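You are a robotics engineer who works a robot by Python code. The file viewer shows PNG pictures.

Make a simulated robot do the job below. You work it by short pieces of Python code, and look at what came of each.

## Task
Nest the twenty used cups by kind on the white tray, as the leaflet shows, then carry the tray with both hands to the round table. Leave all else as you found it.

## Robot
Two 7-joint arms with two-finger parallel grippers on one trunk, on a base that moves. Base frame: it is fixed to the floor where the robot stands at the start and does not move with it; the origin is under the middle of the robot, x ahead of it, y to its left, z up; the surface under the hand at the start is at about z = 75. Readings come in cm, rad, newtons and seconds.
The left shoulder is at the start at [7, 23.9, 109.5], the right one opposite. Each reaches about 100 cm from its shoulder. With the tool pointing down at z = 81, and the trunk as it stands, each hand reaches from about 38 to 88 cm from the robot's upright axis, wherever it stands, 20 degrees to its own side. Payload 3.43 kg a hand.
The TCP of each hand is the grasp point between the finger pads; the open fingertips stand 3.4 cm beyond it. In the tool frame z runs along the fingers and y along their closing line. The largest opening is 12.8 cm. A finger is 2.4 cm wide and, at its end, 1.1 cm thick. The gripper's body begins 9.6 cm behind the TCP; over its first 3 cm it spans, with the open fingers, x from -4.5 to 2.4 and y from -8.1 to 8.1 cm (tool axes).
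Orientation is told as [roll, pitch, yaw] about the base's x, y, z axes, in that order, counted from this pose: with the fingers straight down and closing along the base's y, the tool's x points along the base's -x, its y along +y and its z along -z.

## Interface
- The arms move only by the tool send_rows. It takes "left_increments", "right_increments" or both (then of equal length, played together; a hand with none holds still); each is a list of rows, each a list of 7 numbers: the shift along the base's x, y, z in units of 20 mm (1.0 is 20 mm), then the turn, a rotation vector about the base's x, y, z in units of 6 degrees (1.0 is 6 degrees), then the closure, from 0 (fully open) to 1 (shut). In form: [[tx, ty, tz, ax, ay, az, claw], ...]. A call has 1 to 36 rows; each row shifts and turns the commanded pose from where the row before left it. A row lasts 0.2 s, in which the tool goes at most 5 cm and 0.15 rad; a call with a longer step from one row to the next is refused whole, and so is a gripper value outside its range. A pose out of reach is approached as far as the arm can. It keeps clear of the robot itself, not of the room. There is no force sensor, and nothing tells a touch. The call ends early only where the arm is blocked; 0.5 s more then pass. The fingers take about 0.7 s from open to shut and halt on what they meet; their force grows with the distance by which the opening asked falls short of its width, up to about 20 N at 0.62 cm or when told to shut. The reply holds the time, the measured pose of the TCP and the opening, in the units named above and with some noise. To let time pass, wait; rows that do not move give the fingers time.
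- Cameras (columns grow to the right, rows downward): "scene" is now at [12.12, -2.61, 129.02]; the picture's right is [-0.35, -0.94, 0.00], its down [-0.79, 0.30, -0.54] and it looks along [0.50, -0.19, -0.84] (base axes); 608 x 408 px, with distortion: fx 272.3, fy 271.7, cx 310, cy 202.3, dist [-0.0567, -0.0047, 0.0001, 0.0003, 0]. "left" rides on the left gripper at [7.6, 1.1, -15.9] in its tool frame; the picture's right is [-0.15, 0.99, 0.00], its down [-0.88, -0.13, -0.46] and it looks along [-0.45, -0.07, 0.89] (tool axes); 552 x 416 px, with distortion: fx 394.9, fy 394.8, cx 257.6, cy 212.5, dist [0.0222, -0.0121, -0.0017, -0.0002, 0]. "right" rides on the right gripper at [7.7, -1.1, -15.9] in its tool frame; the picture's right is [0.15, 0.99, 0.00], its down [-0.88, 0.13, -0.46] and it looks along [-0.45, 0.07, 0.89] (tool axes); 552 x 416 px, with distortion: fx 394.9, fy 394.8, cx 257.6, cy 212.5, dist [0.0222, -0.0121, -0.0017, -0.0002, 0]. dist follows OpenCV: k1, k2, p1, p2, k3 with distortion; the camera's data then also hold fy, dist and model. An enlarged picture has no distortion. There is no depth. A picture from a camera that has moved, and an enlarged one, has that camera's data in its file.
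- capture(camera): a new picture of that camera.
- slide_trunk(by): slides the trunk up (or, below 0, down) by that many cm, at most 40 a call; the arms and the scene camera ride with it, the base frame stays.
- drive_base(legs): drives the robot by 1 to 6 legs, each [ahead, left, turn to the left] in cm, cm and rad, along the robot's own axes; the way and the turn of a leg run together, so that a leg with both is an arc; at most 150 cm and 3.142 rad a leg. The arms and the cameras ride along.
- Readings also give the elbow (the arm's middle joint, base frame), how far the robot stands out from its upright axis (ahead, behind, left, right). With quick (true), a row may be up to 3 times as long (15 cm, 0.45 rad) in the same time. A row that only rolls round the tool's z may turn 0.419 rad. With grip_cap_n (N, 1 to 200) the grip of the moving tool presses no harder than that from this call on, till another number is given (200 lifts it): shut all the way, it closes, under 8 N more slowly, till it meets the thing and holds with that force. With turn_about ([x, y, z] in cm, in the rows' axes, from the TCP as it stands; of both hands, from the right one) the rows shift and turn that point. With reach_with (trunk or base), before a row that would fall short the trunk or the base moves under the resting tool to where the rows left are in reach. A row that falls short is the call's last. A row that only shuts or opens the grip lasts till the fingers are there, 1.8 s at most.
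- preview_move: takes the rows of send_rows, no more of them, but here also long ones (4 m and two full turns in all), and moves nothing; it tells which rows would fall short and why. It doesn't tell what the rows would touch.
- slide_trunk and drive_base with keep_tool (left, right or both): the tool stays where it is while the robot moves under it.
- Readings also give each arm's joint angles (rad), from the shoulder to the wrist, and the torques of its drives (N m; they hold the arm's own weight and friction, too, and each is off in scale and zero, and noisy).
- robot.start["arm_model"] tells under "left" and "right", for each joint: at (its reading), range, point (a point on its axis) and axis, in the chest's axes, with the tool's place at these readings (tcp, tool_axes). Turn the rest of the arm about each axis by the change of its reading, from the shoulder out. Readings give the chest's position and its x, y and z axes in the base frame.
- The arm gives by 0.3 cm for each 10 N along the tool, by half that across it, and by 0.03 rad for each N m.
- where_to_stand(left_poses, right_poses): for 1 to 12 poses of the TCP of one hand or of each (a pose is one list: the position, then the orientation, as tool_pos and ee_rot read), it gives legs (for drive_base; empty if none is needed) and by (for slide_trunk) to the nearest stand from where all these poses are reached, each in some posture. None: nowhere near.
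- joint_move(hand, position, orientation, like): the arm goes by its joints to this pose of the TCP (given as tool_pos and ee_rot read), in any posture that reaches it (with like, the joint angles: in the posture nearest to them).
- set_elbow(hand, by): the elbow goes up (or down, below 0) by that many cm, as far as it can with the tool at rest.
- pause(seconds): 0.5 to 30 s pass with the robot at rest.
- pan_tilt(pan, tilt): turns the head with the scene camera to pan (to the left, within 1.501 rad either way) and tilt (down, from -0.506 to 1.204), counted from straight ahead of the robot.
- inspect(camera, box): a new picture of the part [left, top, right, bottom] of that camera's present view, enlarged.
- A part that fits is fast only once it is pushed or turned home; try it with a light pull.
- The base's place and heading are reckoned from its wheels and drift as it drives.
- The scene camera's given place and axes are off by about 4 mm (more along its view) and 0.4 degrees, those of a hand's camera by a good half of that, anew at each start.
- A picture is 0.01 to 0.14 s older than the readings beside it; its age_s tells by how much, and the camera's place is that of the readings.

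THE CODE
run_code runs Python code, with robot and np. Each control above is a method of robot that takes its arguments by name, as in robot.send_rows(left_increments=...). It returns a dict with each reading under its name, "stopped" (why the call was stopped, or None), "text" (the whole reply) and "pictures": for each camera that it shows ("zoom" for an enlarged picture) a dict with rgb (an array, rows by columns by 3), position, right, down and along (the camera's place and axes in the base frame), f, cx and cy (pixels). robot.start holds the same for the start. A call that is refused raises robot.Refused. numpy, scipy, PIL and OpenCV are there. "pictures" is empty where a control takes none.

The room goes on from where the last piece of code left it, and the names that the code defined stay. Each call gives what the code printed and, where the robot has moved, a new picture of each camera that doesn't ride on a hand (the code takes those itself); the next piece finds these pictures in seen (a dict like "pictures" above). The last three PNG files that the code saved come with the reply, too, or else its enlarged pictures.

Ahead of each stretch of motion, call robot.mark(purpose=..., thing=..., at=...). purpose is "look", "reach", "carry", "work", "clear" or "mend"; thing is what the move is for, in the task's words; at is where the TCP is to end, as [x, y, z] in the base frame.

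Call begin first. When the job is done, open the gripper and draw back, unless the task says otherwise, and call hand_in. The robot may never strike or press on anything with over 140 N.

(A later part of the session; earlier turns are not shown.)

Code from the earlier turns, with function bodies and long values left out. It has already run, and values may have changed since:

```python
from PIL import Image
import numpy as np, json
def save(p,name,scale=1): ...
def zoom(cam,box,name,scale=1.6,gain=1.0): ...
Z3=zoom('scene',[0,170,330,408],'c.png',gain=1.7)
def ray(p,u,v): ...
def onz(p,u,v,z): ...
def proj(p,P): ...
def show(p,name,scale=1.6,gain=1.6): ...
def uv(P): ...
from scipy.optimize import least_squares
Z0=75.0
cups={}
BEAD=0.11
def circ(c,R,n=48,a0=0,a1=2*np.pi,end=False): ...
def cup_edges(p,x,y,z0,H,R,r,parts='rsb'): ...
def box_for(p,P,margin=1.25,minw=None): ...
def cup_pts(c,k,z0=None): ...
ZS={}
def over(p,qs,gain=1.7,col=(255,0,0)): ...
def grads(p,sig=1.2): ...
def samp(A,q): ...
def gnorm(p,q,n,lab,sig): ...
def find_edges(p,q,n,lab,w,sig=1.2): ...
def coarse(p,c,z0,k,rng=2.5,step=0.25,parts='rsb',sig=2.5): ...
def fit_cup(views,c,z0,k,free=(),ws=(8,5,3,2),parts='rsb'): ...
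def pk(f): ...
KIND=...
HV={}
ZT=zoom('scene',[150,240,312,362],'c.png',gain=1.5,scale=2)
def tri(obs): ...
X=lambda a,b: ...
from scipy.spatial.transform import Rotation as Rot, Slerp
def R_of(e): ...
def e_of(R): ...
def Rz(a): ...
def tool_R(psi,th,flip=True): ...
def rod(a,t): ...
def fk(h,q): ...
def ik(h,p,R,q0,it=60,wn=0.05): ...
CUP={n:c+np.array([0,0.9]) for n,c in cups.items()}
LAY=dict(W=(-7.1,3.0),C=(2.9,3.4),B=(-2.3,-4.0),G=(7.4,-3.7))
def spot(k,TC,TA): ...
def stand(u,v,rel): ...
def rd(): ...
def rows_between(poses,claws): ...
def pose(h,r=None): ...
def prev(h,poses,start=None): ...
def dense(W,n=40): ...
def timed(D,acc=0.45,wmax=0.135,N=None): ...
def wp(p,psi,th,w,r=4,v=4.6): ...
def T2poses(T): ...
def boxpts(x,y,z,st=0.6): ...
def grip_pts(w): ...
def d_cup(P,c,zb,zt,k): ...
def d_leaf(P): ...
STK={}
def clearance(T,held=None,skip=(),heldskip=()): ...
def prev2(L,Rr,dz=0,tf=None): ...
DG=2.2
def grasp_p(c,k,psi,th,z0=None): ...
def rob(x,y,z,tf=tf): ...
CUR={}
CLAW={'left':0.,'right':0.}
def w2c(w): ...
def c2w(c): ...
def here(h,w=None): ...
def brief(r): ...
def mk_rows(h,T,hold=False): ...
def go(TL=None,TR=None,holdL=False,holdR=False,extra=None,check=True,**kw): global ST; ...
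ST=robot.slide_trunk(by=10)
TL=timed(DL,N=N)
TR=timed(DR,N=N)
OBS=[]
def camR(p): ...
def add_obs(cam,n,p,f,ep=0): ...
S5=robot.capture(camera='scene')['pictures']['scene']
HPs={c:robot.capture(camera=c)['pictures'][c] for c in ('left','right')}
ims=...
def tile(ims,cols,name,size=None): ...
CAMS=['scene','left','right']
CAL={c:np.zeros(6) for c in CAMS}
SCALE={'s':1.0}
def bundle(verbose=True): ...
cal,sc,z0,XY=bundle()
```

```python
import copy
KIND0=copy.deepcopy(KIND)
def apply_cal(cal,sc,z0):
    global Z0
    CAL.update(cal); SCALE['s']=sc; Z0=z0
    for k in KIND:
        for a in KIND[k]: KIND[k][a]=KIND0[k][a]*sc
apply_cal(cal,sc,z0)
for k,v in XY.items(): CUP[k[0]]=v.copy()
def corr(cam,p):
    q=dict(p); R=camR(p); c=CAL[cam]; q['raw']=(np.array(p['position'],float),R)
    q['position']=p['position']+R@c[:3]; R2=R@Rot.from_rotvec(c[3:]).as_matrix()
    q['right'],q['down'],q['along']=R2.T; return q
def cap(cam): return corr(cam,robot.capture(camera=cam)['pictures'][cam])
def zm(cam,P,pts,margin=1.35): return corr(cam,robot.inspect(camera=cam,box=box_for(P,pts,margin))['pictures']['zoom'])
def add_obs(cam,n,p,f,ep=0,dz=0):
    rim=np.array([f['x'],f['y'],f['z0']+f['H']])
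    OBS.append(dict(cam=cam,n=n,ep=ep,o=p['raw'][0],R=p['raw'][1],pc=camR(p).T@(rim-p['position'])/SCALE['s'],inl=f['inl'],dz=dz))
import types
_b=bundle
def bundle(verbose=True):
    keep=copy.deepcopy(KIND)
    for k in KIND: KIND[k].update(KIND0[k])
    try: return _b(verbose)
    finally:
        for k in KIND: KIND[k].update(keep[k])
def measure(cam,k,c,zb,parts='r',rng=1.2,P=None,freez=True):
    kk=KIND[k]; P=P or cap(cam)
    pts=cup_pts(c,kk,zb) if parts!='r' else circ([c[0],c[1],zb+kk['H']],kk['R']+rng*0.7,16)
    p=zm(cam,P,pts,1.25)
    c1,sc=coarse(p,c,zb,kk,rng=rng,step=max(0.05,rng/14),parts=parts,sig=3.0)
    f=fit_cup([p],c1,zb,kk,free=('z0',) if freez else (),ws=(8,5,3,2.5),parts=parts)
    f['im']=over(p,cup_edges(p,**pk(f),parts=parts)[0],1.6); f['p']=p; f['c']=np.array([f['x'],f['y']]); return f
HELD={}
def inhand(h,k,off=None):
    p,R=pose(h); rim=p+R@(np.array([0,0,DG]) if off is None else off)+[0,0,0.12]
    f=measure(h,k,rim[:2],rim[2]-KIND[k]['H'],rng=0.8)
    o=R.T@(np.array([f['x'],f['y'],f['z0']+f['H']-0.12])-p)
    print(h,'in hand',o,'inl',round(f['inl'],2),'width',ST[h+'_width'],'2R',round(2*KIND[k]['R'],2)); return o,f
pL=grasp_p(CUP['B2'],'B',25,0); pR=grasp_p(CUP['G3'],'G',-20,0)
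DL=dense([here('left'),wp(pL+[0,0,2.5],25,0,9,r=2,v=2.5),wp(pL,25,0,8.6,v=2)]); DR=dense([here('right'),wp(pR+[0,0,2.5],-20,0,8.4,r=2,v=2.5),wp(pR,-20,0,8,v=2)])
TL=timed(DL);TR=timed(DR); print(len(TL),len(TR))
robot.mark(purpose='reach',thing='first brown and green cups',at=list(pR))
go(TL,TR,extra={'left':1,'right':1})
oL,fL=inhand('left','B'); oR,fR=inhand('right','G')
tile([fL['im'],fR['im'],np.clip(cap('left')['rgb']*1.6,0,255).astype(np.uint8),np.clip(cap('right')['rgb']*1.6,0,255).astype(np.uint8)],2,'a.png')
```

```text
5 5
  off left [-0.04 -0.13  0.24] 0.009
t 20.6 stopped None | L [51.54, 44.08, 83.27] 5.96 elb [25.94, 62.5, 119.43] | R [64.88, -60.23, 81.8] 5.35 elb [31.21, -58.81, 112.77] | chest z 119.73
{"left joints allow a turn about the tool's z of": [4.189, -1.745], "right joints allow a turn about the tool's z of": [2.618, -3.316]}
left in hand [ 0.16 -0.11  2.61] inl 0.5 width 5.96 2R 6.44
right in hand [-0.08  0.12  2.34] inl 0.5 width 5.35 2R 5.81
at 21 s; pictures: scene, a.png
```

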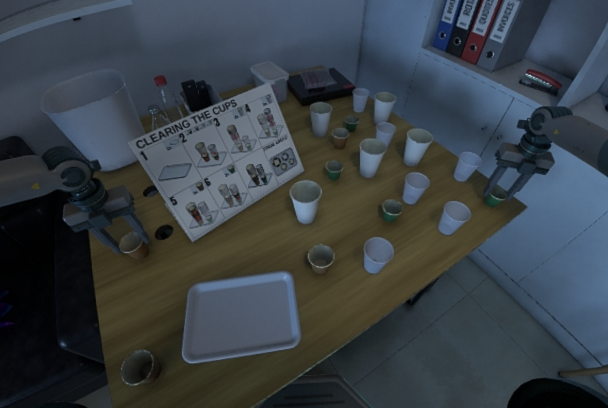

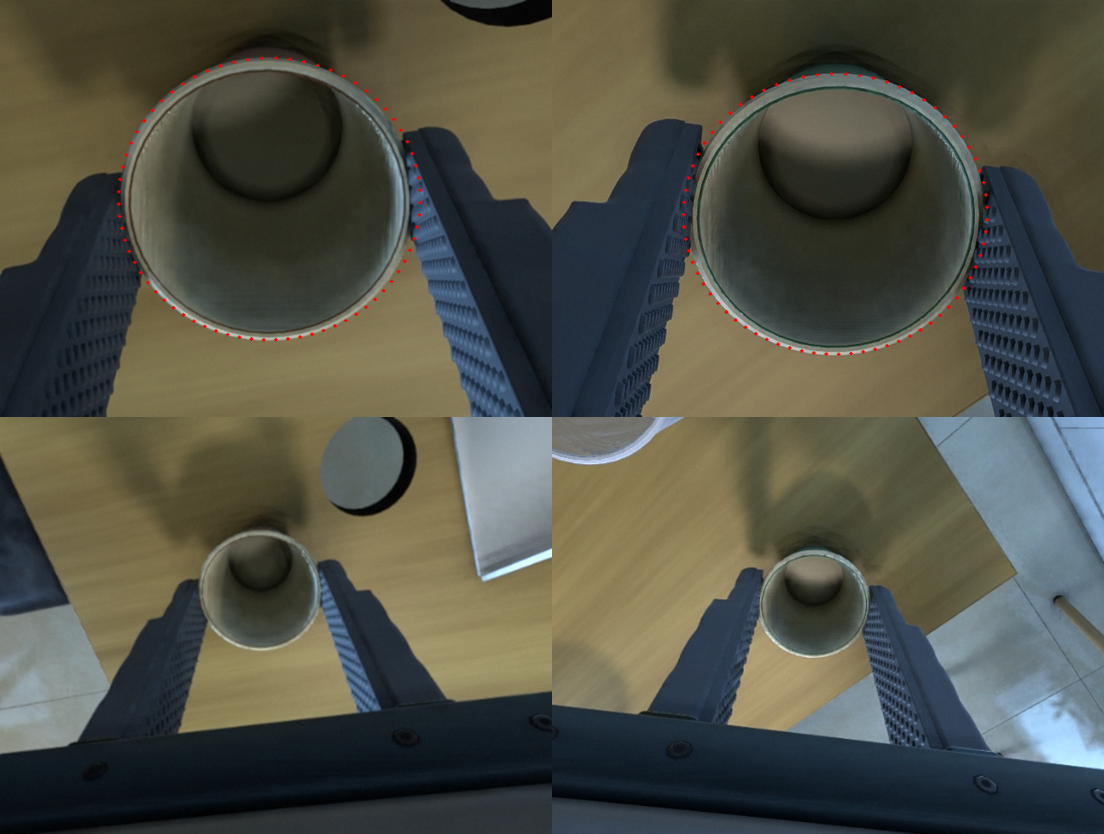

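```python
def rrect(cx,cy,ang,a,b,rc,z,n=16):
    pts=[]
    for (sx,sy,a0) in ((1,1,0),(-1,1,90),(-1,-1,180),(1,-1,270)):
        t=np.radians(a0+np.linspace(0,90,7)); pts+=list(np.stack([sx*(b-rc)+rc*np.cos(t),sy*(a-rc)+rc*np.sin(t)],1))
        nx={0:(-1,1),90:(-1,-1),180:(1,-1),270:(1,1)}[a0]; t=np.radians(a0+90)
        e=np.array([nx[0]*(b-rc)+rc*np.cos(t),nx[1]*(a-rc)+rc*np.sin(t)]); s=pts[-1]
        pts+=[s+(e-s)*f for f in np.linspace(0,1,n+2)[1:-1]]
    P=np.array(pts)@Rz(ang)[:2,:2].T+[cx,cy]; return np.c_[P,np.full(len(P),z)]
def tray_edges(p,cx,cy,ang,a,b,rc,z,lip=0.15):
    P=rrect(cx,cy,ang,a-lip,b-lip,rc-lip,z-lip); q=proj(p,P); t=np.roll(q,-1,0)-np.roll(q,1,0); n=np.stack([t[:,1],-t[:,0]],1); n/=np.linalg.norm(n,axis=1)[:,None]
    n*=np.sign(((q-q.mean(0))*n).sum(1))[:,None]; dep=(P-p['position'])@p['along']
    return q+n*(lip*p['f']/dep)[:,None],n,np.array(['s']*len(q))
def fit_tray(views,par,free,ws=(12,8,5,3,2)):
    par=dict(par)
    for w in ws:
        T=[]
        for p in views:
            q,n,lab=tray_edges(p,**par); e,wt=find_edges(p,q,n,lab,w); T.append((p,e,n,wt))
        def res(v):
            d=dict(par); d.update(zip(free,v)); return np.concatenate([((tray_edges(p,**d)[0]-e)*n).sum(1)*wt for p,e,n,wt in T])
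        s=least_squares(res,[par[n] for n in free],loss='cauchy',f_scale=max(.6,w/4)); par.update(zip(free,map(float,s.x)))
    wt=np.concatenate([t[3] for t in T]); print({k:round(v,3) for k,v in par.items()},'inl',np.mean((np.abs(res(s.x))<wt)&(wt>0)).round(2)); return par
P=cap('scene'); TRAY=dict(cx=34.0,cy=14.5,ang=np.radians(6.4),a=12.7,b=8.95,rc=2.6,z=77.0)
tv=[corr('scene',ZT),zm('scene',P,rrect(**TRAY),1.15),corr('scene',Z3)]
TRAY=fit_tray(tv,TRAY,['cx','cy','ang','a','b','rc'])
fit_tray(tv,TRAY,['cx','cy','ang','a','b','rc','z'],ws=(3,2))
tile([over(p,tray_edges(p,**TRAY)[0],1.5) for p in tv[:2]],2,'a.png')
TC=np.array([TRAY['cx'],TRAY['cy']]); TA=TRAY['ang']; SP={k:spot(k,TC,TA) for k in LAY}; print(SP)
def fit_oval(p,rim,R,ydir,ws=(10,6,4,3)):
    xd=np.array([ydir[1],-ydir[0],0]); yd=np.array([ydir[0],ydir[1],0]); xd/=np.linalg.norm(xd); yd/=np.linalg.norm(yd); t=np.linspace(0,2*np.pi,72,endpoint=False)
    def E(v):
        P=v[:3]+np.outer((R-BEAD+v[3])*np.cos(t),xd)+np.outer((R-BEAD-v[3])*np.sin(t),yd); q=proj(p,P)
        tt=np.roll(q,-1,0)-np.roll(q,1,0); n=np.stack([tt[:,1],-tt[:,0]],1); n/=np.linalg.norm(n,axis=1)[:,None]; n*=np.sign(((q-q.mean(0))*n).sum(1))[:,None]
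        return q+n*(BEAD*p['f']/((P-p['position'])@p['along']))[:,None],n
    v=np.r_[rim,0.04]
    for w in ws:
        q,n=E(v); e,wt=find_edges(p,q,n,np.array(['r']*72),w)
        s=least_squares(lambda v:((E(v)[0]-e)*n).sum(1)*wt,v,loss='cauchy',f_scale=max(.6,w/4)); v=s.x
    return v,np.mean((np.abs(s.fun)<wt)&(wt>0)),E(v)[0]
def inhand(h,k,off=None):
    p,R=pose(h); rim=p+R@(np.array([0,0,DG]) if off is None else off)+[0,0,0.11]
    f=measure(h,k,rim[:2],rim[2]-KIND[k]['H'],rng=0.8)
    v,inl,q=fit_oval(f['p'],np.array([f['x'],f['y'],f['z0']+f['H']-BEAD]),KIND[k]['R'],R[:,1])
    o=R.T@(v[:3]-p); f['im']=over(f['p'],q,1.6); f['rim']=v[:3]; f['inl']=inl
    print(h,'in hand',o,'oval',round(v[3],3),'inl',round(inl,2),'width',ST[h+'_width'],'2R',round(2*KIND[k]['R'],2),'rim',v[:3]); return o,f
oL,fL=inhand('left','B'); oR,fR=inhand('right','G'); tile([fL['im'],fR['im']],2,'b.png')
```

```text
{'cx': 33.922, 'cy': 14.426, 'ang': 0.114, 'a': 12.744, 'b': 9.034, 'rc': 2.738, 'z': 77.0} inl 0.84
{'cx': 33.916, 'cy': 14.421, 'ang': 0.115, 'a': 12.741, 'b': 9.032, 'rc': 2.736, 'z': 77.017} inl 0.84
{'W': array([36.09, 21.82]), 'C': array([37.63, 11.93]), 'B': array([29.69, 16.25]), 'G': array([31.09,  6.65])}
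left in hand [-0.02 -0.19  3.04] oval 0.106 inl 0.64 width 5.96 2R 6.44 rim [51.43 44.26 80.23]
right in hand [-0.17  0.15  2.52] oval 0.052 inl 0.76 width 5.35 2R 5.81 rim [ 64.67 -60.3   79.28]
at 21 s; pictures: a.png, b.png
```

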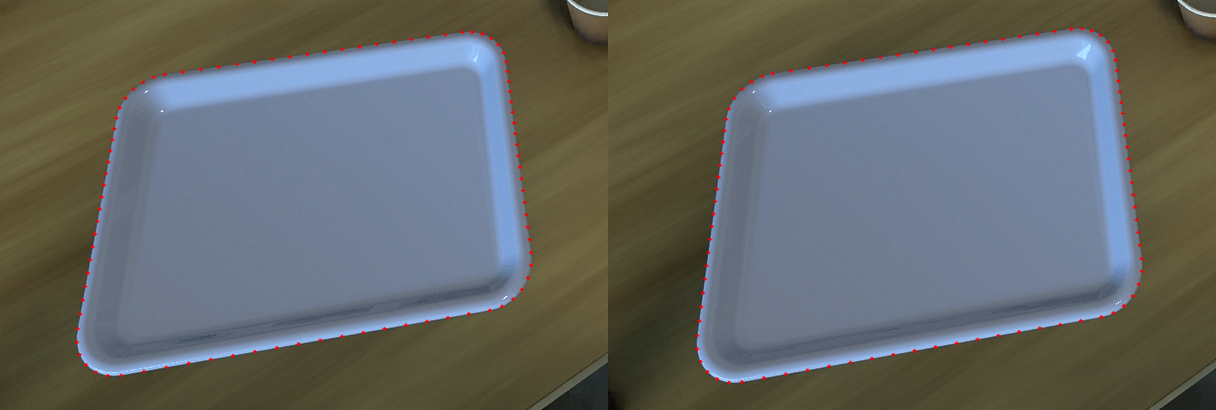

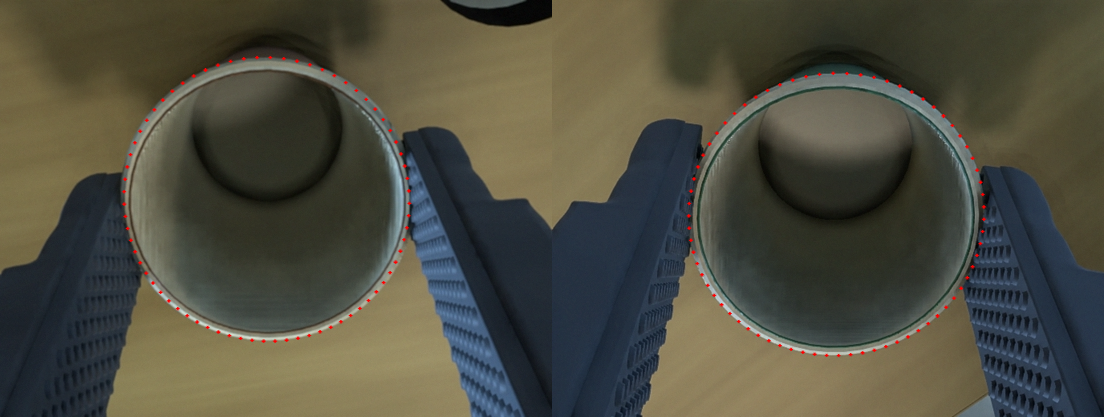

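```python
def radial(p,rim,R,ydir):
    xd=np.array([ydir[1],-ydir[0],0]); yd=np.array([ydir[0],ydir[1],0]); t=np.linspace(0,2*np.pi,720); r=np.linspace(R-0.7,R+0.4,160)
    P=rim+(np.cos(t)[None,:,None]*xd+np.sin(t)[None,:,None]*yd)*r[:,None,None]
    q=proj(p,P.reshape(-1,3)).reshape(160,720,2); return np.clip(samp(p['rgb'],q)*2,0,255).astype(np.uint8)
a=radial(fL['p'],np.array([*CUP['B2'],Z0+KIND['B']['H']-BEAD]),KIND['B']['R'],pose('left')[1][:,1])
b=radial(fR['p'],np.array([*CUP['G3'],Z0+KIND['G']['H']-BEAD]),KIND['G']['R'],pose('right')[1][:,1])
for im in (a,b): im[int(0.7/1.1*159),::8]=[255,0,0]
Image.fromarray(np.vstack([a,b])).resize((1440,640)).save('a.png')
show(fR['p'],'b.png',2,1.8)
```

```text
at 21 s; pictures: a.png, b.png
```

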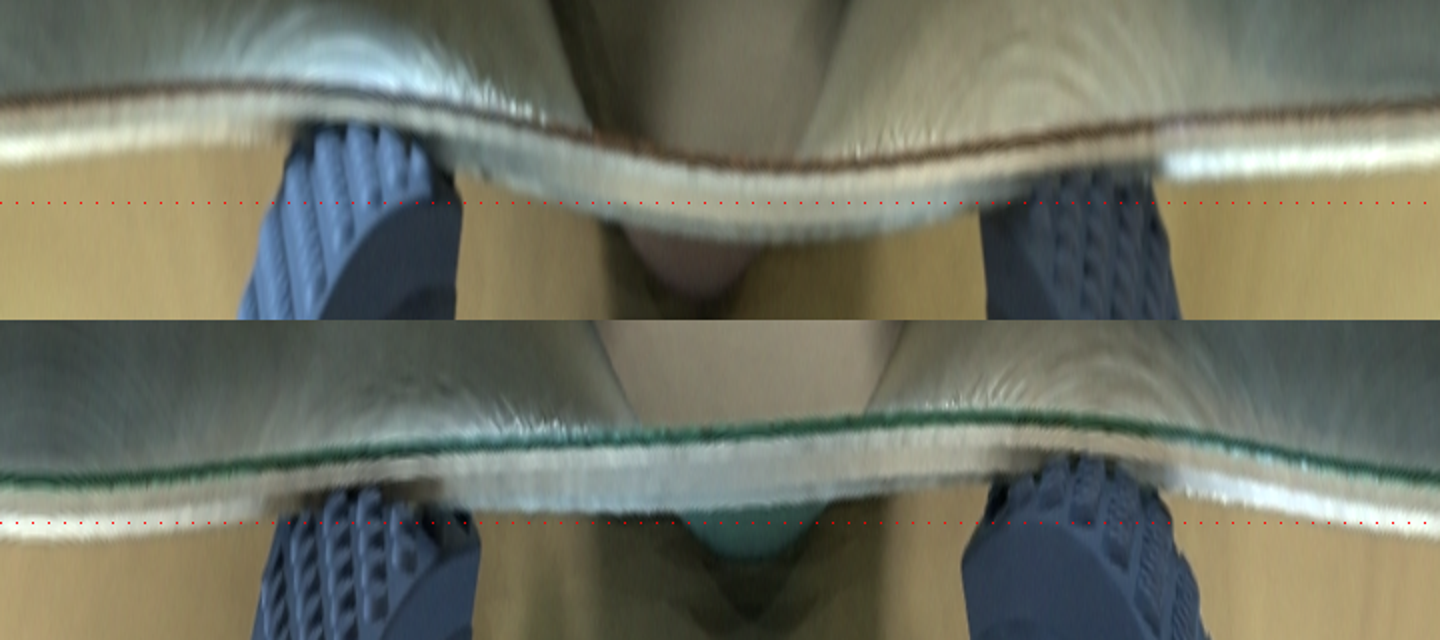

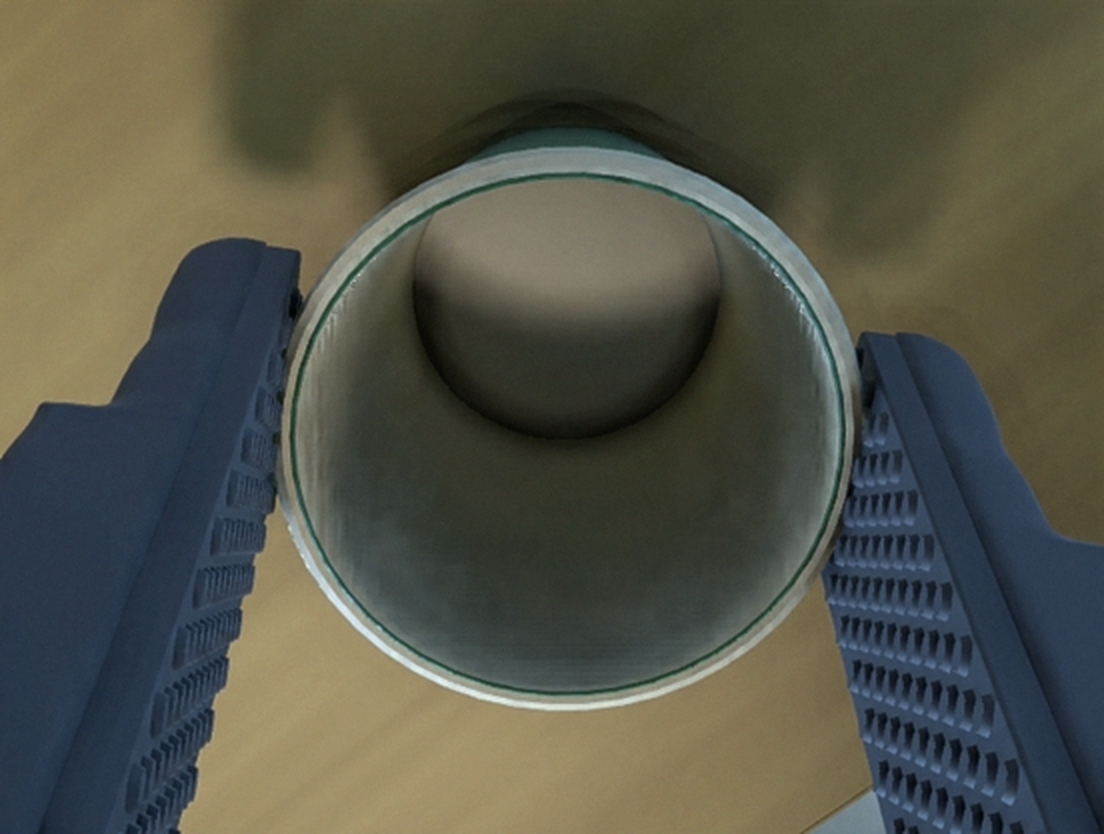

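```python
def rimz(k,zb): return zb+KIND[k]['H']-0.11
def offset_from_grasp(h,c,k,zb=None):
    p,R=pose(h); o=R.T@(np.array([c[0],c[1],rimz(k,Z0 if zb is None else zb)])-p); o[1]=0; return o
HELD['left']=('B',offset_from_grasp('left',CUP['B2'],'B')); HELD['right']=('G',offset_from_grasp('right',CUP['G3'],'G')); print(HELD)
del CUP['B2'],CUP['G3']
FLOOR=0.33
def tcp_for(h,rim,psi,th): return np.array(rim)-tool_R(psi,th)@HELD[h][1]
q=tcp_for('right',[*SP['G'],rimz('G',Z0+FLOOR)],45,0); p0=pose('right')[0]
TR=timed(dense([here('right'),wp([*p0[:2],94],-20,0,6,r=7),wp([*q[:2],93],45,0,6,r=8),wp(q+[0,0,2],45,0,6,r=1,v=3),wp(q,45,0,6,v=1.2)]))
p0=pose('left')[0]
TL=timed(dense([here('left'),wp([*p0[:2],90],25,0,6,r=4),wp([47,44,97],25,0,6)]))
print(len(TR),clearance(TR,HELD['right']),clearance(TL,HELD['left']))
robot.mark(purpose='carry',thing='first green cup',at=list(q))
go(TL,TR,holdL=True,holdR=True,grip_cap_n=2)
oL,fL=inhand('left','B'); oR,fR=inhand('right','G'); 
P=cap('scene'); p=zm('scene',P,rrect(**TRAY),1.15)
tile([fL['im'],fR['im'],np.clip(cap('right')['rgb']*1.6,0,255).astype(np.uint8),np.clip(p['rgb']*1.6,0,255).astype(np.uint8)],2,'a.png')
```

```text
{'left': ('B', array([0.09, 0.  , 2.43])), 'right': ('G', array([0.02, 0.  , 2.16]))}
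24 {'cup:C1': 3.2, 'g:table': 3.5, 'cup:C2': 3.5, 'g:C4': 5.6} {'g:leaflet': 4.3, 'g:table': 4.9, 'cup:leaflet': 8.9, 'cup:B3': 22.8}
  off left [-0.09  0.2  -0.27] 0.006
t 26.1 stopped None | L [46.91, 44.2, 96.73] 5.64 elb [19.66, 64.97, 122.44] | R [31.03, 6.73, 82.14] 4.79 elb [47.84, -23.13, 105.53] | chest z 119.15
{"left joints allow a turn about the tool's z of": [4.189, -1.745], "right joints allow a turn about the tool's z of": [1.745, -4.712]}
left in hand [-0.17 -0.17  3.45] oval 0.143 inl 0.61 width 5.64 2R 6.44 rim [46.7  44.27 93.27]
right in hand [-0.7   0.19  1.98] oval 0.072 inl 0.29 width 4.79 2R 5.81 rim [30.66  6.11 80.16]
at 26 s; pictures: scene, a.png
```

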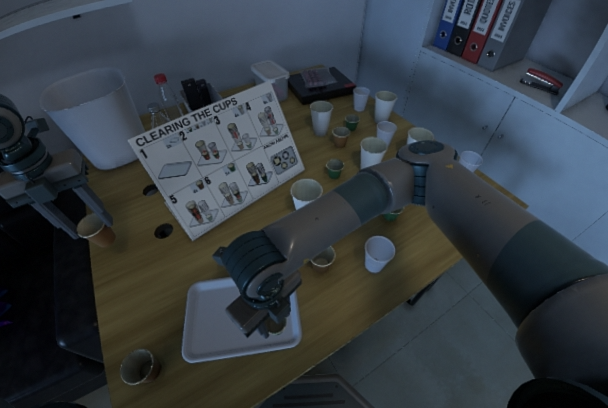

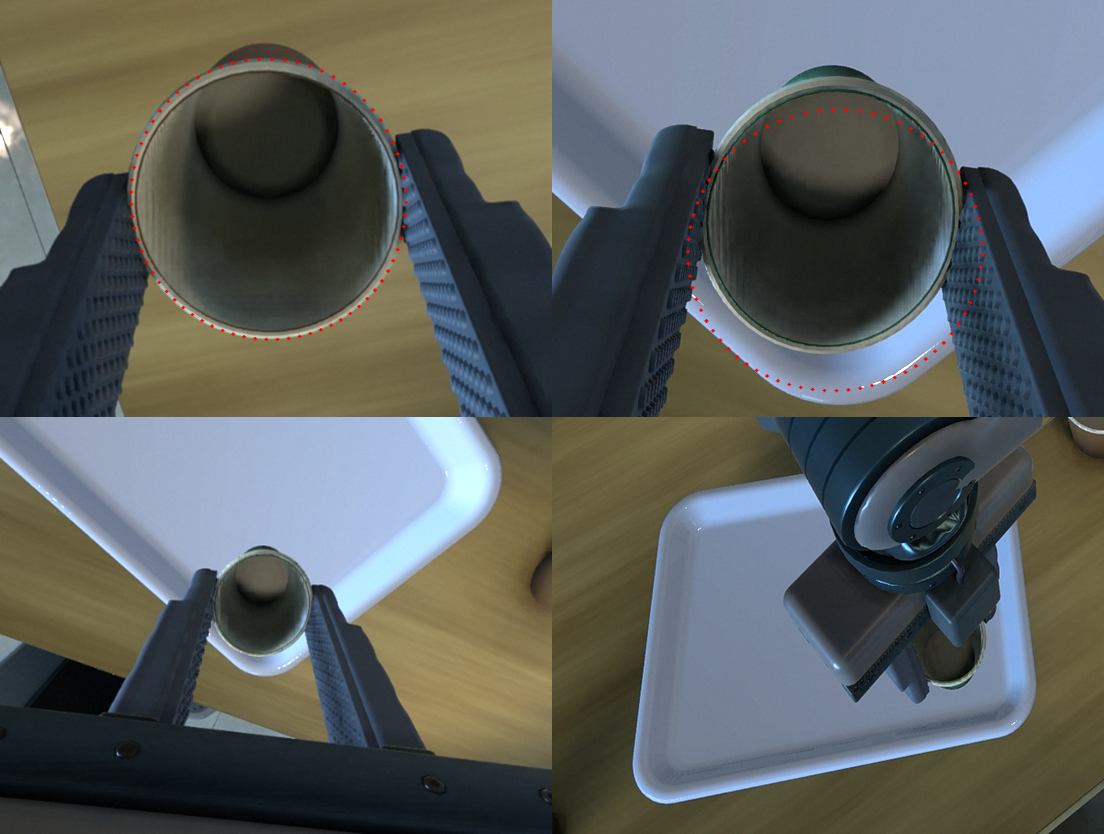

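```python
robot.mark(purpose='clear',thing='first green cup',at=list(pose('right')[0]))
ST=robot.send_rows(right_increments=[[0,0,0,0,0,0,w2c(7.6)]],left_increments=[[0,0,0,0,0,0,1]],grip_cap_n=1); CLAW['right']=w2c(7.6); brief(ST)
oL,fL=inhand('left','B')
show(cap('right'),'b.png',1.6)
p=zm('right',cap('right'),circ([*SP['G'],80],3.8)); tile([fL['im'],over(p,cup_edges(p,*SP['G'],Z0+FLOOR,**KIND['G'],parts='r')[0],1.6)],2,'a.png')
```

```text
t 26.7 stopped None | L [46.83, 44.2, 96.79] 5.64 elb [19.66, 64.97, 122.44] | R [30.93, 6.82, 82.06] 7.57 elb [47.52, -22.81, 105.05] | chest z 119.15
{"left joints allow a turn about the tool's z of": [4.189, -1.745], "right joints allow a turn about the tool's z of": [1.745, -4.712]}
left in hand [-0.   -0.12  3.14] oval 0.071 inl 0.54 width 5.64 2R 6.44 rim [46.79 44.29 93.65]
at 27 s; pictures: scene, b.png, a.png
```

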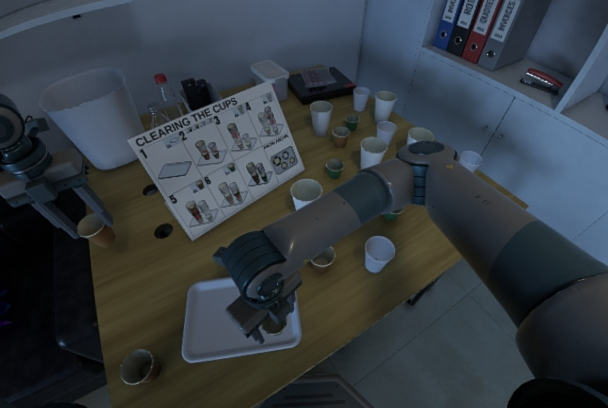

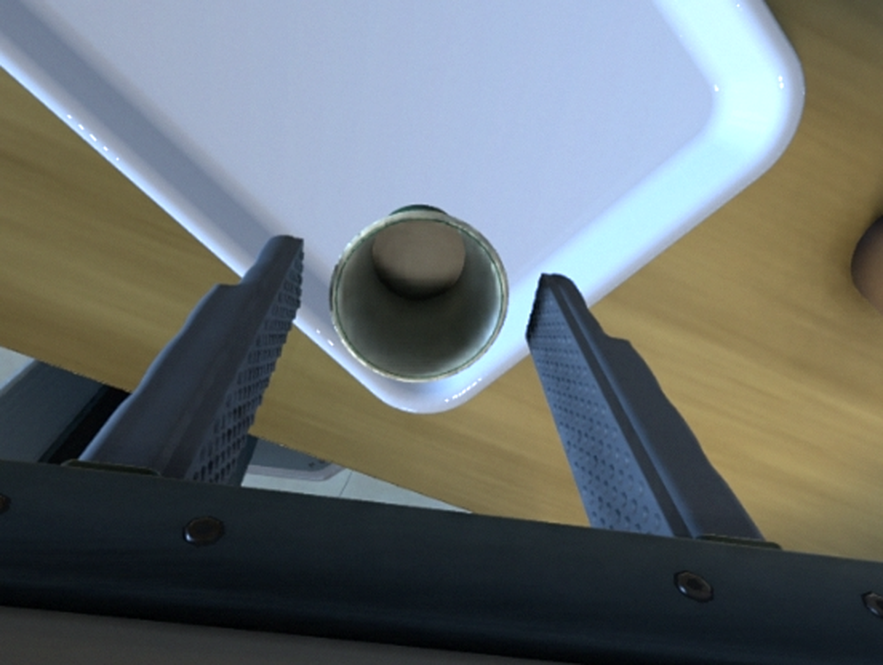

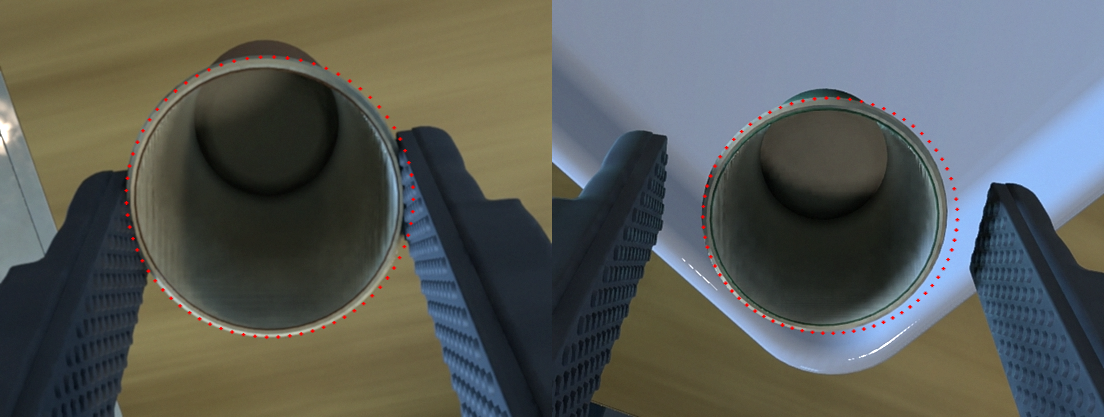

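```python
def outer_edges(p,q,n,w,sig=1.3,rel=0.4):
    s=np.linspace(-w,w,int(2*w*3)+1); Q=q[:,None,:]+s[None,:,None]*n[:,None,:]
    m=gnorm(p,Q,np.broadcast_to(n[:,None,:],Q.shape),np.array(['s']*len(q)),sig)
    pkk=(m[:,1:-1]>=m[:,:-2])&(m[:,1:-1]>m[:,2:])&(m[:,1:-1]>np.maximum(rel*m.max(1),1.0)[:,None])
    ok=pkk.any(1); i=len(s)-2-np.argmax(pkk[:,::-1],1); k=np.arange(len(q))
    a,b,c=m[k,i-1],m[k,i],m[k,np.minimum(i+1,len(s)-1)]; off=(0.5*(a-c)/np.minimum(a-2*b+c,-1e-9)).clip(-1,1)
    d=s[i]+off*(s[1]-s[0]); Hh,Ww=p['rgb'].shape[:2]
    ok&=(q[:,0]>3)&(q[:,1]>3)&(q[:,0]<Ww-4)&(q[:,1]<Hh-4)
    return q+d[:,None]*n, ok*np.minimum(b/3,1)
def rim_model(p,v,R,yd,N=96):
    yd=np.array([yd[0],yd[1],0.]); yd/=np.linalg.norm(yd); xd=np.array([yd[1],-yd[0],0]); t=np.linspace(0,2*np.pi,N,endpoint=False)
    P=v[:3]+np.outer((R-BEAD+0.25*v[3])*np.cos(t),xd)+np.outer((R-BEAD-v[3])*np.sin(t),yd); q=proj(p,P)
    tt=np.roll(q,-1,0)-np.roll(q,1,0); n=np.stack([tt[:,1],-tt[:,0]],1); n/=np.linalg.norm(n,axis=1)[:,None]; n*=np.sign(((q-q.mean(0))*n).sum(1))[:,None]
    return q+n*(BEAD*p['f']/((P-p['position'])@p['along']))[:,None],n,t
def fit_rim(p,rim,R,yd=(0,1),e0=0,free=(0,1,2),rng=0.8,ws=(9,6,4,3),mask=None):
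    v=np.r_[rim,e0].astype(float); free=list(free)
    if rng>0:
        q0,n,t=rim_model(p,v,R,yd); J=[(rim_model(p,v+np.eye(4)[i]*.05,R,yd)[0]-q0)/.05 for i in range(2)]
        g=np.linspace(-rng,rng,33); X,Y=[a.ravel() for a in np.meshgrid(g,g)]
        Q=q0[:,None,:]+J[0][:,None,:]*X[None,:,None]+J[1][:,None,:]*Y[None,:,None]
        m=gnorm(p,Q,np.broadcast_to(n[:,None,:],Q.shape),np.array(['s']*len(q0)),2.5); i=np.sqrt(np.minimum(m,5)).mean(0).argmax(); v[:2]+=[X[i],Y[i]]
    for w in ws:
        q,n,t=rim_model(p,v,R,yd); e,wt=outer_edges(p,q,n,w)
        if mask is not None: wt=wt*mask(t)
        def res(x):
            u=v.copy(); u[free]=x; return ((rim_model(p,u,R,yd)[0]-e)*n).sum(1)*wt
        s=least_squares(res,v[free],loss='cauchy',f_scale=max(.6,w/5)); v[free]=s.x
    return v,float(np.sum((np.abs(s.fun)<1.2*wt)&(wt>0))/max(1,np.sum(mask(t)) if mask else len(t))),rim_model(p,v,R,yd)[0]
yd=pose('right')[1][:,1]; ims=[]
p=zm('right',cap('right'),circ([*SP['G'],80],3.4),1.2)
for fr in ((0,1,2),(0,1,2,3)):
    v,inl,q=fit_rim(p,[*SP['G'],rimz('G',Z0+FLOOR)],KIND['G']['R'],yd,free=fr); print(v,inl,rimz('G',Z0+FLOOR)); ims.append(over(p,q,1.5))
tile(ims,2,'a.png')
a=radial(p,v[:3],KIND['G']['R'],yd); a[int(0.7/1.1*159),::8]=[255,0,0]; Image.fromarray(a).resize((1440,320)).save('b.png')
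```

```text
[30.91  6.66 79.58  0.  ] 0.5 79.97292803856682
[30.96  6.69 79.8   0.08] 0.9583333333333334 79.97292803856682
at 27 s; pictures: a.png, b.png
```

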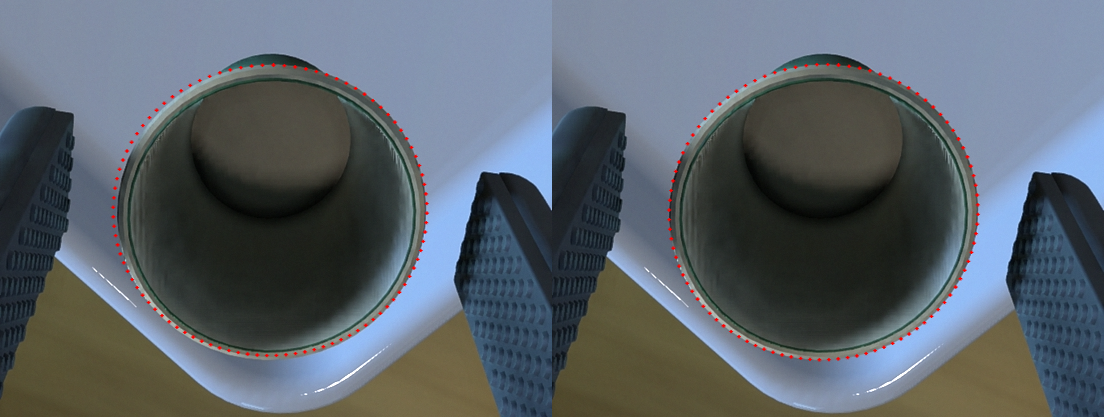

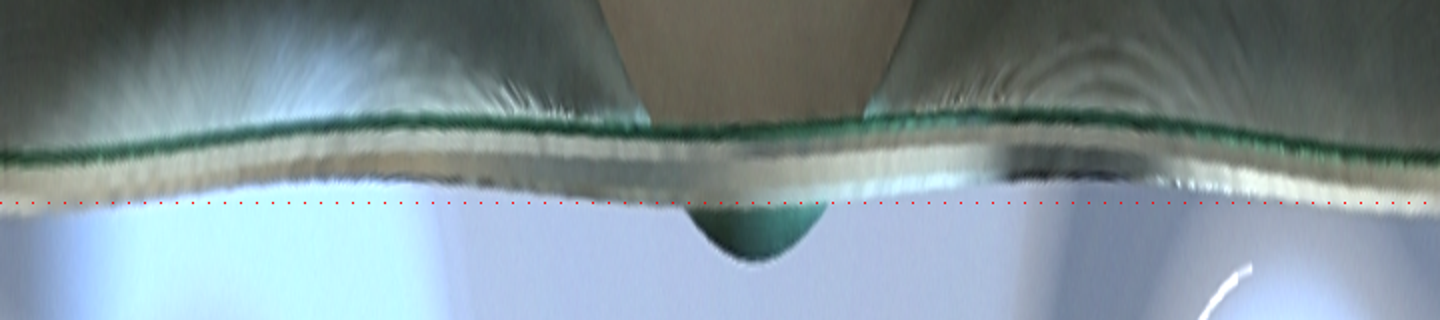

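```python
STK['G']=dict(c=v[:2].copy(),zb=Z0+FLOOR,zt=Z0+FLOOR+KIND['G']['H'],n=1); HELD.pop('right')
def to_hover(h,n,psi,th,zt=None,via=(),hov=6,w=None):
    k=n[0]; p=grasp_p(CUP[n],k,psi,th); p0=pose(h)[0]; w=w or 2*KIND[k]['R']+2.6
    hv=p+[0,0,hov]; zt=max(zt or 0,hv[2]+0.5); w0=c2w(CLAW[h])
    W=[here(h),wp([*p0[:2],max(zt,p0[2]+4)],*CUR[h],w0,r=5)]+list(via)+[wp([*hv[:2],zt+1.5],psi,th,w,r=6),wp(hv,psi,th,w)]
    T=timed(dense(W)); return T
T=to_hover('right','C2',0,0,zt=92); print(len(T),clearance(T))
robot.mark(purpose='reach',thing='first clear cup',at=list(grasp_p(CUP['C2'],'C',0,0)))
go(TR=T,grip_cap_n=2)
def look_cup(h,n,ep=0,obs=True):
    k=n[0]; P=cap(h); p=zm(h,P,circ([*CUP[n],Z0+KIND[k]['H']],KIND[k]['R']+1),1.2)
    v,inl,q=fit_rim(p,[*CUP[n],rimz(k,Z0)],KIND[k]['R'],rng=1.2)
    v2,inl2,q2=fit_rim(p,np.r_[onz(p,*proj(p,v[:3])[0],rimz(k,Z0))],KIND[k]['R'],rng=0,free=(0,1),ws=(4,3))
    print(n,'free z',v[:2]-CUP[n],round(v[2]-rimz(k,Z0),2),round(inl,2),'fixed z',v2[:2]-CUP[n],round(inl2,2))
    if obs and inl>0.7: add_obs(h,n,p,dict(x=v[0],y=v[1],z0=v[2]+BEAD-KIND[k]['H'],H=KIND[k]['H'],inl=inl),ep)
    return v2[:2],max(inl,inl2),over(p,q,1.6)
c,inl,im=look_cup('right','C2')
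p=zm('scene',cap('scene'),circ([*STK['G']['c'],80],3.4),1.2)
v,inl2,q=fit_rim(p,[*STK['G']['c'],rimz('G',Z0+FLOOR)],KIND['G']['R'],yd,free=(0,1,2,3),ws=(5,4,3,2)); print('green',v,inl2)
oL,fL=inhand('left','B')
tile([im,over(p,q,1.5),fL['im']],3,'a.png')
```

```text
18 {'g:stackG': 0.8, 'g:table': 3.7, 'g:C2': 4.9, 'g:C1': 6.0}
  off right [ 0.07 -0.33 -0.03] 0.008
t 30.8 stopped None | L [46.98, 44.12, 96.75] 5.64 elb [19.71, 64.72, 122.74] | R [55.91, -42.22, 91.22] 9.68 elb [27.8, -61.03, 116.04] | chest z 119.85
{"right joints allow a turn about the tool's z of": [2.269, -3.665]}
C2 free z [-0.2   0.07] 0.02 0.86 fixed z [-0.21  0.07] 0.89
green [30.85  6.82 80.09 -0.01] 0.9479166666666666
left in hand [-0.12 -0.17  3.23] oval 0.109 inl 0.6 width 5.64 2R 6.44 rim [46.81 44.21 93.52]
at 31 s; pictures: scene, a.png
```

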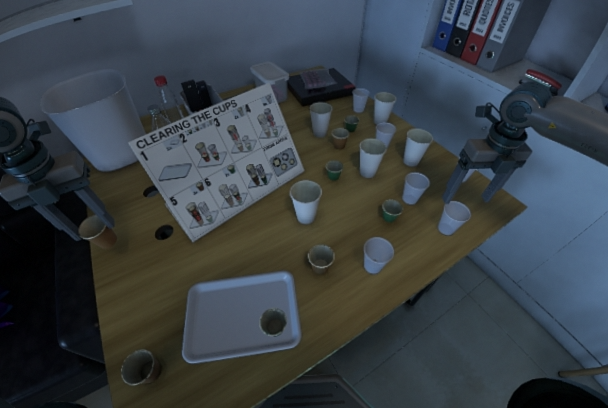

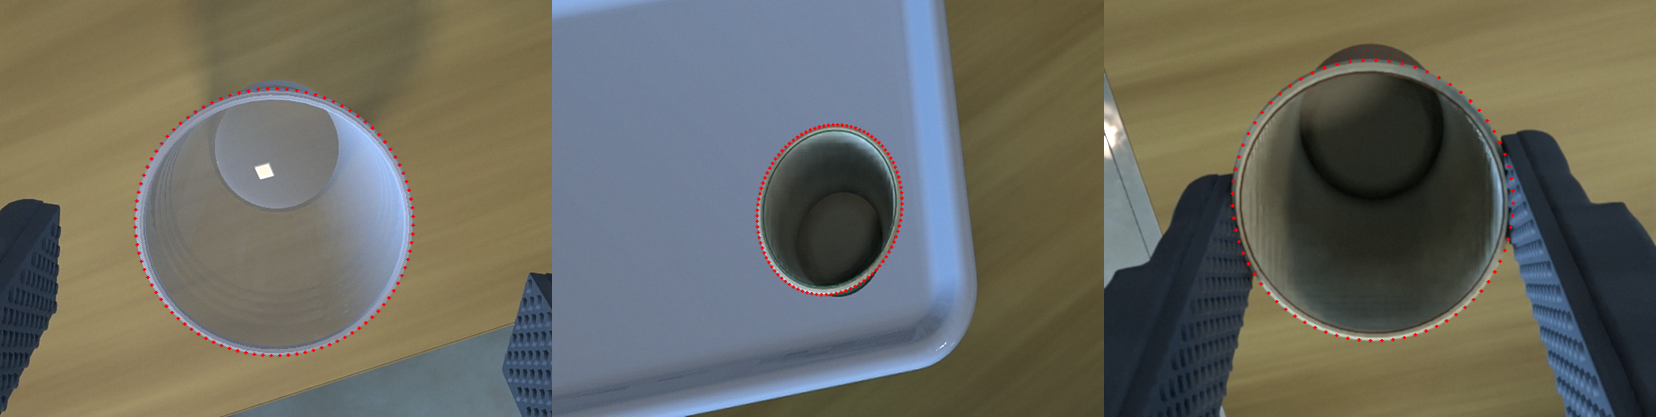

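```python
SQ=dict(W=0.8,C=0.8,B=0.75,G=0.75)
def gw(k): return 2*KIND[k]['R']-SQ[k]
def inhand(h,k,off=None,verbose=True):
    p,R=pose(h); off=np.array([0,0,DG]) if off is None else off; rim=p+R@off
    P=zm(h,cap(h),circ(rim,KIND[k]['R']+0.6),1.2)
    mask=lambda t:(np.abs(np.sin(t))<0.88).astype(float)
    e0=max(0,(2*KIND[k]['R']-0.3-ST[h+'_width'])/2)
    v,inl,q=fit_rim(P,rim,KIND[k]['R'],R[:,1],e0=e0,free=(0,1,2),mask=mask,rng=0.7)
    # slide along the ray to the height that the grasp gave
    v2=onz(P,*proj(P,v[:3])[0],rim[2]); o=R.T@(v[:3]-p); o2=R.T@(v2-p)
    if verbose: print(h,'in hand free',o,'at given z',o2,'expected',off,'inl',round(inl,2),'width',ST[h+'_width'])
    return o2,dict(im=over(P,q,1.6),inl=inl,o=o)
def grab(h,n,c,psi,th):
    k=n[0]; CUP[n]=np.array(c); p=grasp_p(c,k,psi,th); w0=c2w(CLAW[h]); w=2*KIND[k]['R']+1.8
    T=timed(dense([here(h),wp(p+[0,0,3],psi,th,w0,r=2,v=2.5),wp(p,psi,th,w,v=1.8)]))
    cl=clearance(T,skip=(n,)); print(len(T),cl); assert min(cl.values())>0.5
    go(**{'TL' if h=='left' else 'TR':T},extra={h:w2c(gw(k))},grip_cap_n=2)
    HELD[h]=(k,offset_from_grasp(h,c,k)); del CUP[n]
    o,f=inhand(h,k,HELD[h][1]); return f
f=grab('right','C2',c,0,0); tile([f['im'],np.clip(cap('right')['rgb']*1.6,0,255).astype(np.uint8)],2,'a.png')
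```

```text
5 {'g:table': 6.9, 'g:C3': 7.4, 'g:G1': 8.3, 'g:C1': 16.3}
t 33.8 stopped None | L [46.98, 44.11, 96.75] 5.64 elb [19.71, 64.72, 122.74] | R [55.57, -41.72, 85.22] 6.7 elb [28.0, -60.84, 113.89] | chest z 119.85
{"right joints allow a turn about the tool's z of": [2.269, -3.665]}
right in hand free [0.11 0.09 2.14] at given z [0.1  0.09 2.16] expected [0.07 0.   2.16] inl 0.89 width 6.7
at 34 s; pictures: scene, a.png
```

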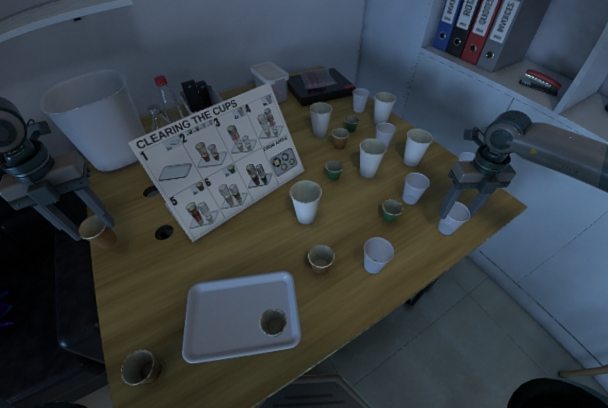

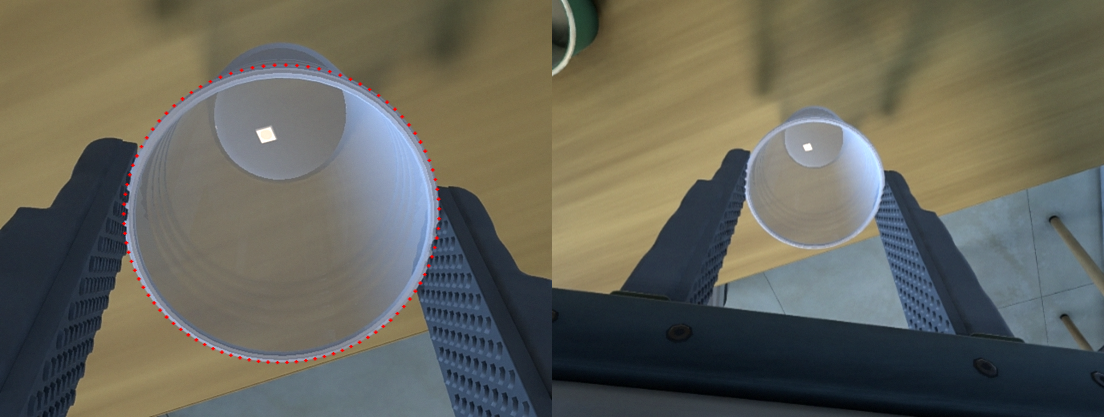

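```python
def carry_path(h,rim,psi,zt,via=(),vend=1.2,lift_r=6):
    k=HELD[h][0]; th=CUR[h][1]; w=c2w(CLAW[h]); q=tcp_for(h,rim,psi,th); p0=pose(h)[0]
    dz=q[2]-rim[2]+KIND[k]['H']; z=zt+dz   # zt: height of the cup's bottom on the way
    W=[here(h),wp([*p0[:2],z],*CUR[h],w,r=lift_r)]+[wp([*v[:2],z],v[2],th,w,r=15) for v in via]+[wp([*q[:2],z],psi,th,w,r=5)]
    if z-q[2]>5: W+=[wp(q+[0,0,2],psi,th,w,r=1,v=3)]
    W+=[wp(q,psi,th,w,v=vend)]
    return timed(dense(W)),q
T,q=carry_path('right',[*SP['C'],rimz('C',Z0+FLOOR)],30,87.5)
print(len(T),clearance(T,HELD['right']))
robot.mark(purpose='carry',thing='first clear cup',at=list(q))
go(TR=T)
o,f=inhand('right','C',HELD['right'][1]); tile([f['im'],np.clip(cap('right')['rgb']*1.6,0,255).astype(np.uint8)],2,'a.png')
```

```text
21 {'cup:stackG': 2.5, 'cup:C1': 4.3, 'g:stackG': 5.0, 'cup:B1': 6.5}
  off right [0.2  0.04 0.24] 0.005
t 38.9 stopped None | L [46.92, 44.28, 96.7] 5.64 elb [19.75, 64.54, 122.72] | R [37.77, 11.94, 85.79] 6.69 elb [49.09, -20.38, 110.34] | chest z 119.23
{"right joints allow a turn about the tool's z of": [1.571, -4.538]}
right in hand free [-0.09  0.07  2.38] at given z [0.01 0.05 2.16] expected [0.07 0.   2.16] inl 0.71 width 6.69
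at 39 s; pictures: scene, a.png
```

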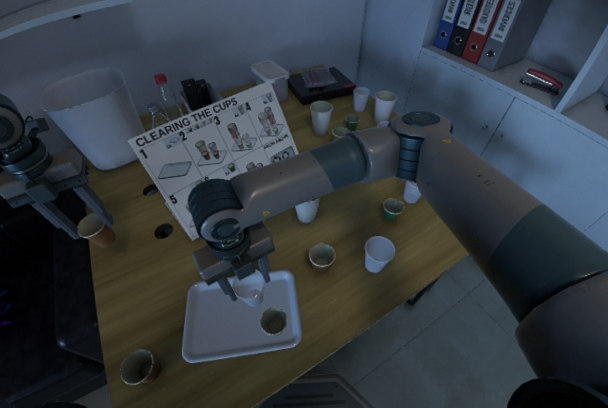

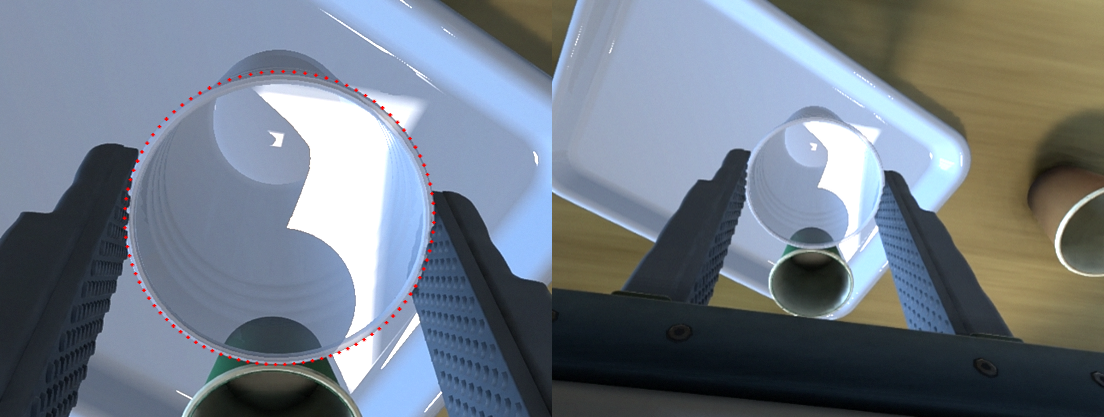

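```python
def release(h,q=None,extra_open=1.7,nrows=1):
    global ST
    k=HELD[h][0]; rows=[]; p=pose(h)[0]
    if q is not None and np.linalg.norm(q-p)>0.08:
        d=(q-p)/2
        for fr in ([1] if nrows==1 else [0.6,0.4] if nrows==2 else [0.4,0.4,0.2]): rows.append([*map(float,d*fr),0,0,0,CLAW[h]])
        rows.append([0,0,0,0,0,0,CLAW[h]])
    CLAW[h]=w2c(2*KIND[k]['R']+extra_open); rows.append([0,0,0,0,0,0,CLAW[h]])
    ST=robot.send_rows(**{h+'_increments':rows}); brief(ST); HELD.pop(h)
    if ST['stopped']: raise RuntimeError(ST['stopped'])
release('right',np.r_[pose('right')[0][:2],q[2]])
def look_stack(cam,k,c,zt,free=(0,1,2),rng=0.7,ws=(9,6,4,3)):
    p=zm(cam,cap(cam),circ([*c,zt],KIND[k]['R']+0.8),1.2)
    v,inl,qq=fit_rim(p,[*c,zt-0.11],KIND[k]['R'],free=free,rng=rng,ws=ws if cam!='scene' else (5,4,3,2))
    print(cam,'stack',k,v[:2],'shift',v[:2]-c,'top',round(v[2]+0.11,2),'expected',round(zt,2),'inl',round(inl,2)); return v[:2],v[2]+0.11,inl,over(p,qq,1.5)
c,zt,inl,im1=look_stack('right','C',pose('right')[0][:2],Z0+FLOOR+KIND['C']['H'])
STK['C']=dict(c=c,zb=Z0+FLOOR,zt=Z0+FLOOR+KIND['C']['H'],n=1)
T=to_hover('right','W1',20,10,zt=94); print(len(T),clearance(T))
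robot.mark(purpose='reach',thing='first white cup',at=list(grasp_p(CUP['W1'],'W',20,10)))
go(TR=T)
c,inl,im=look_cup('right','W1'); tile([im1,im],2,'a.png')
```

```text
t 39.7 stopped None | L [46.92, 44.28, 96.69] 5.64 elb [19.75, 64.54, 122.72] | R [37.77, 11.82, 85.49] 8.77 elb [49.0, -20.11, 110.34] | chest z 119.23
{"right joints allow a turn about the tool's z of": [1.571, -4.538]}
right stack C [37.86 11.85] shift [0.09 0.03] top 83.54 expected 83.5 inl 0.7
12 {'g:stackC': 0.8, 'g:W1': 4.7, 'g:stackG': 5.5, 'g:table': 7.2}
  off right [-0.17 -0.06 -0.17] 0.003
t 42.5 stopped None | L [46.91, 44.28, 96.7] 5.64 elb [19.82, 64.97, 122.82] | R [61.68, -1.51, 94.01] 11.08 elb [48.0, -35.65, 116.65] | chest z 119.58
{"right joints allow a turn about the tool's z of": [2.094, -4.014]}
W1 free z [ 0.22 -0.2 ] -0.05 1.0 fixed z [ 0.22 -0.2 ] 1.0
at 42 s; pictures: scene, a.png
```

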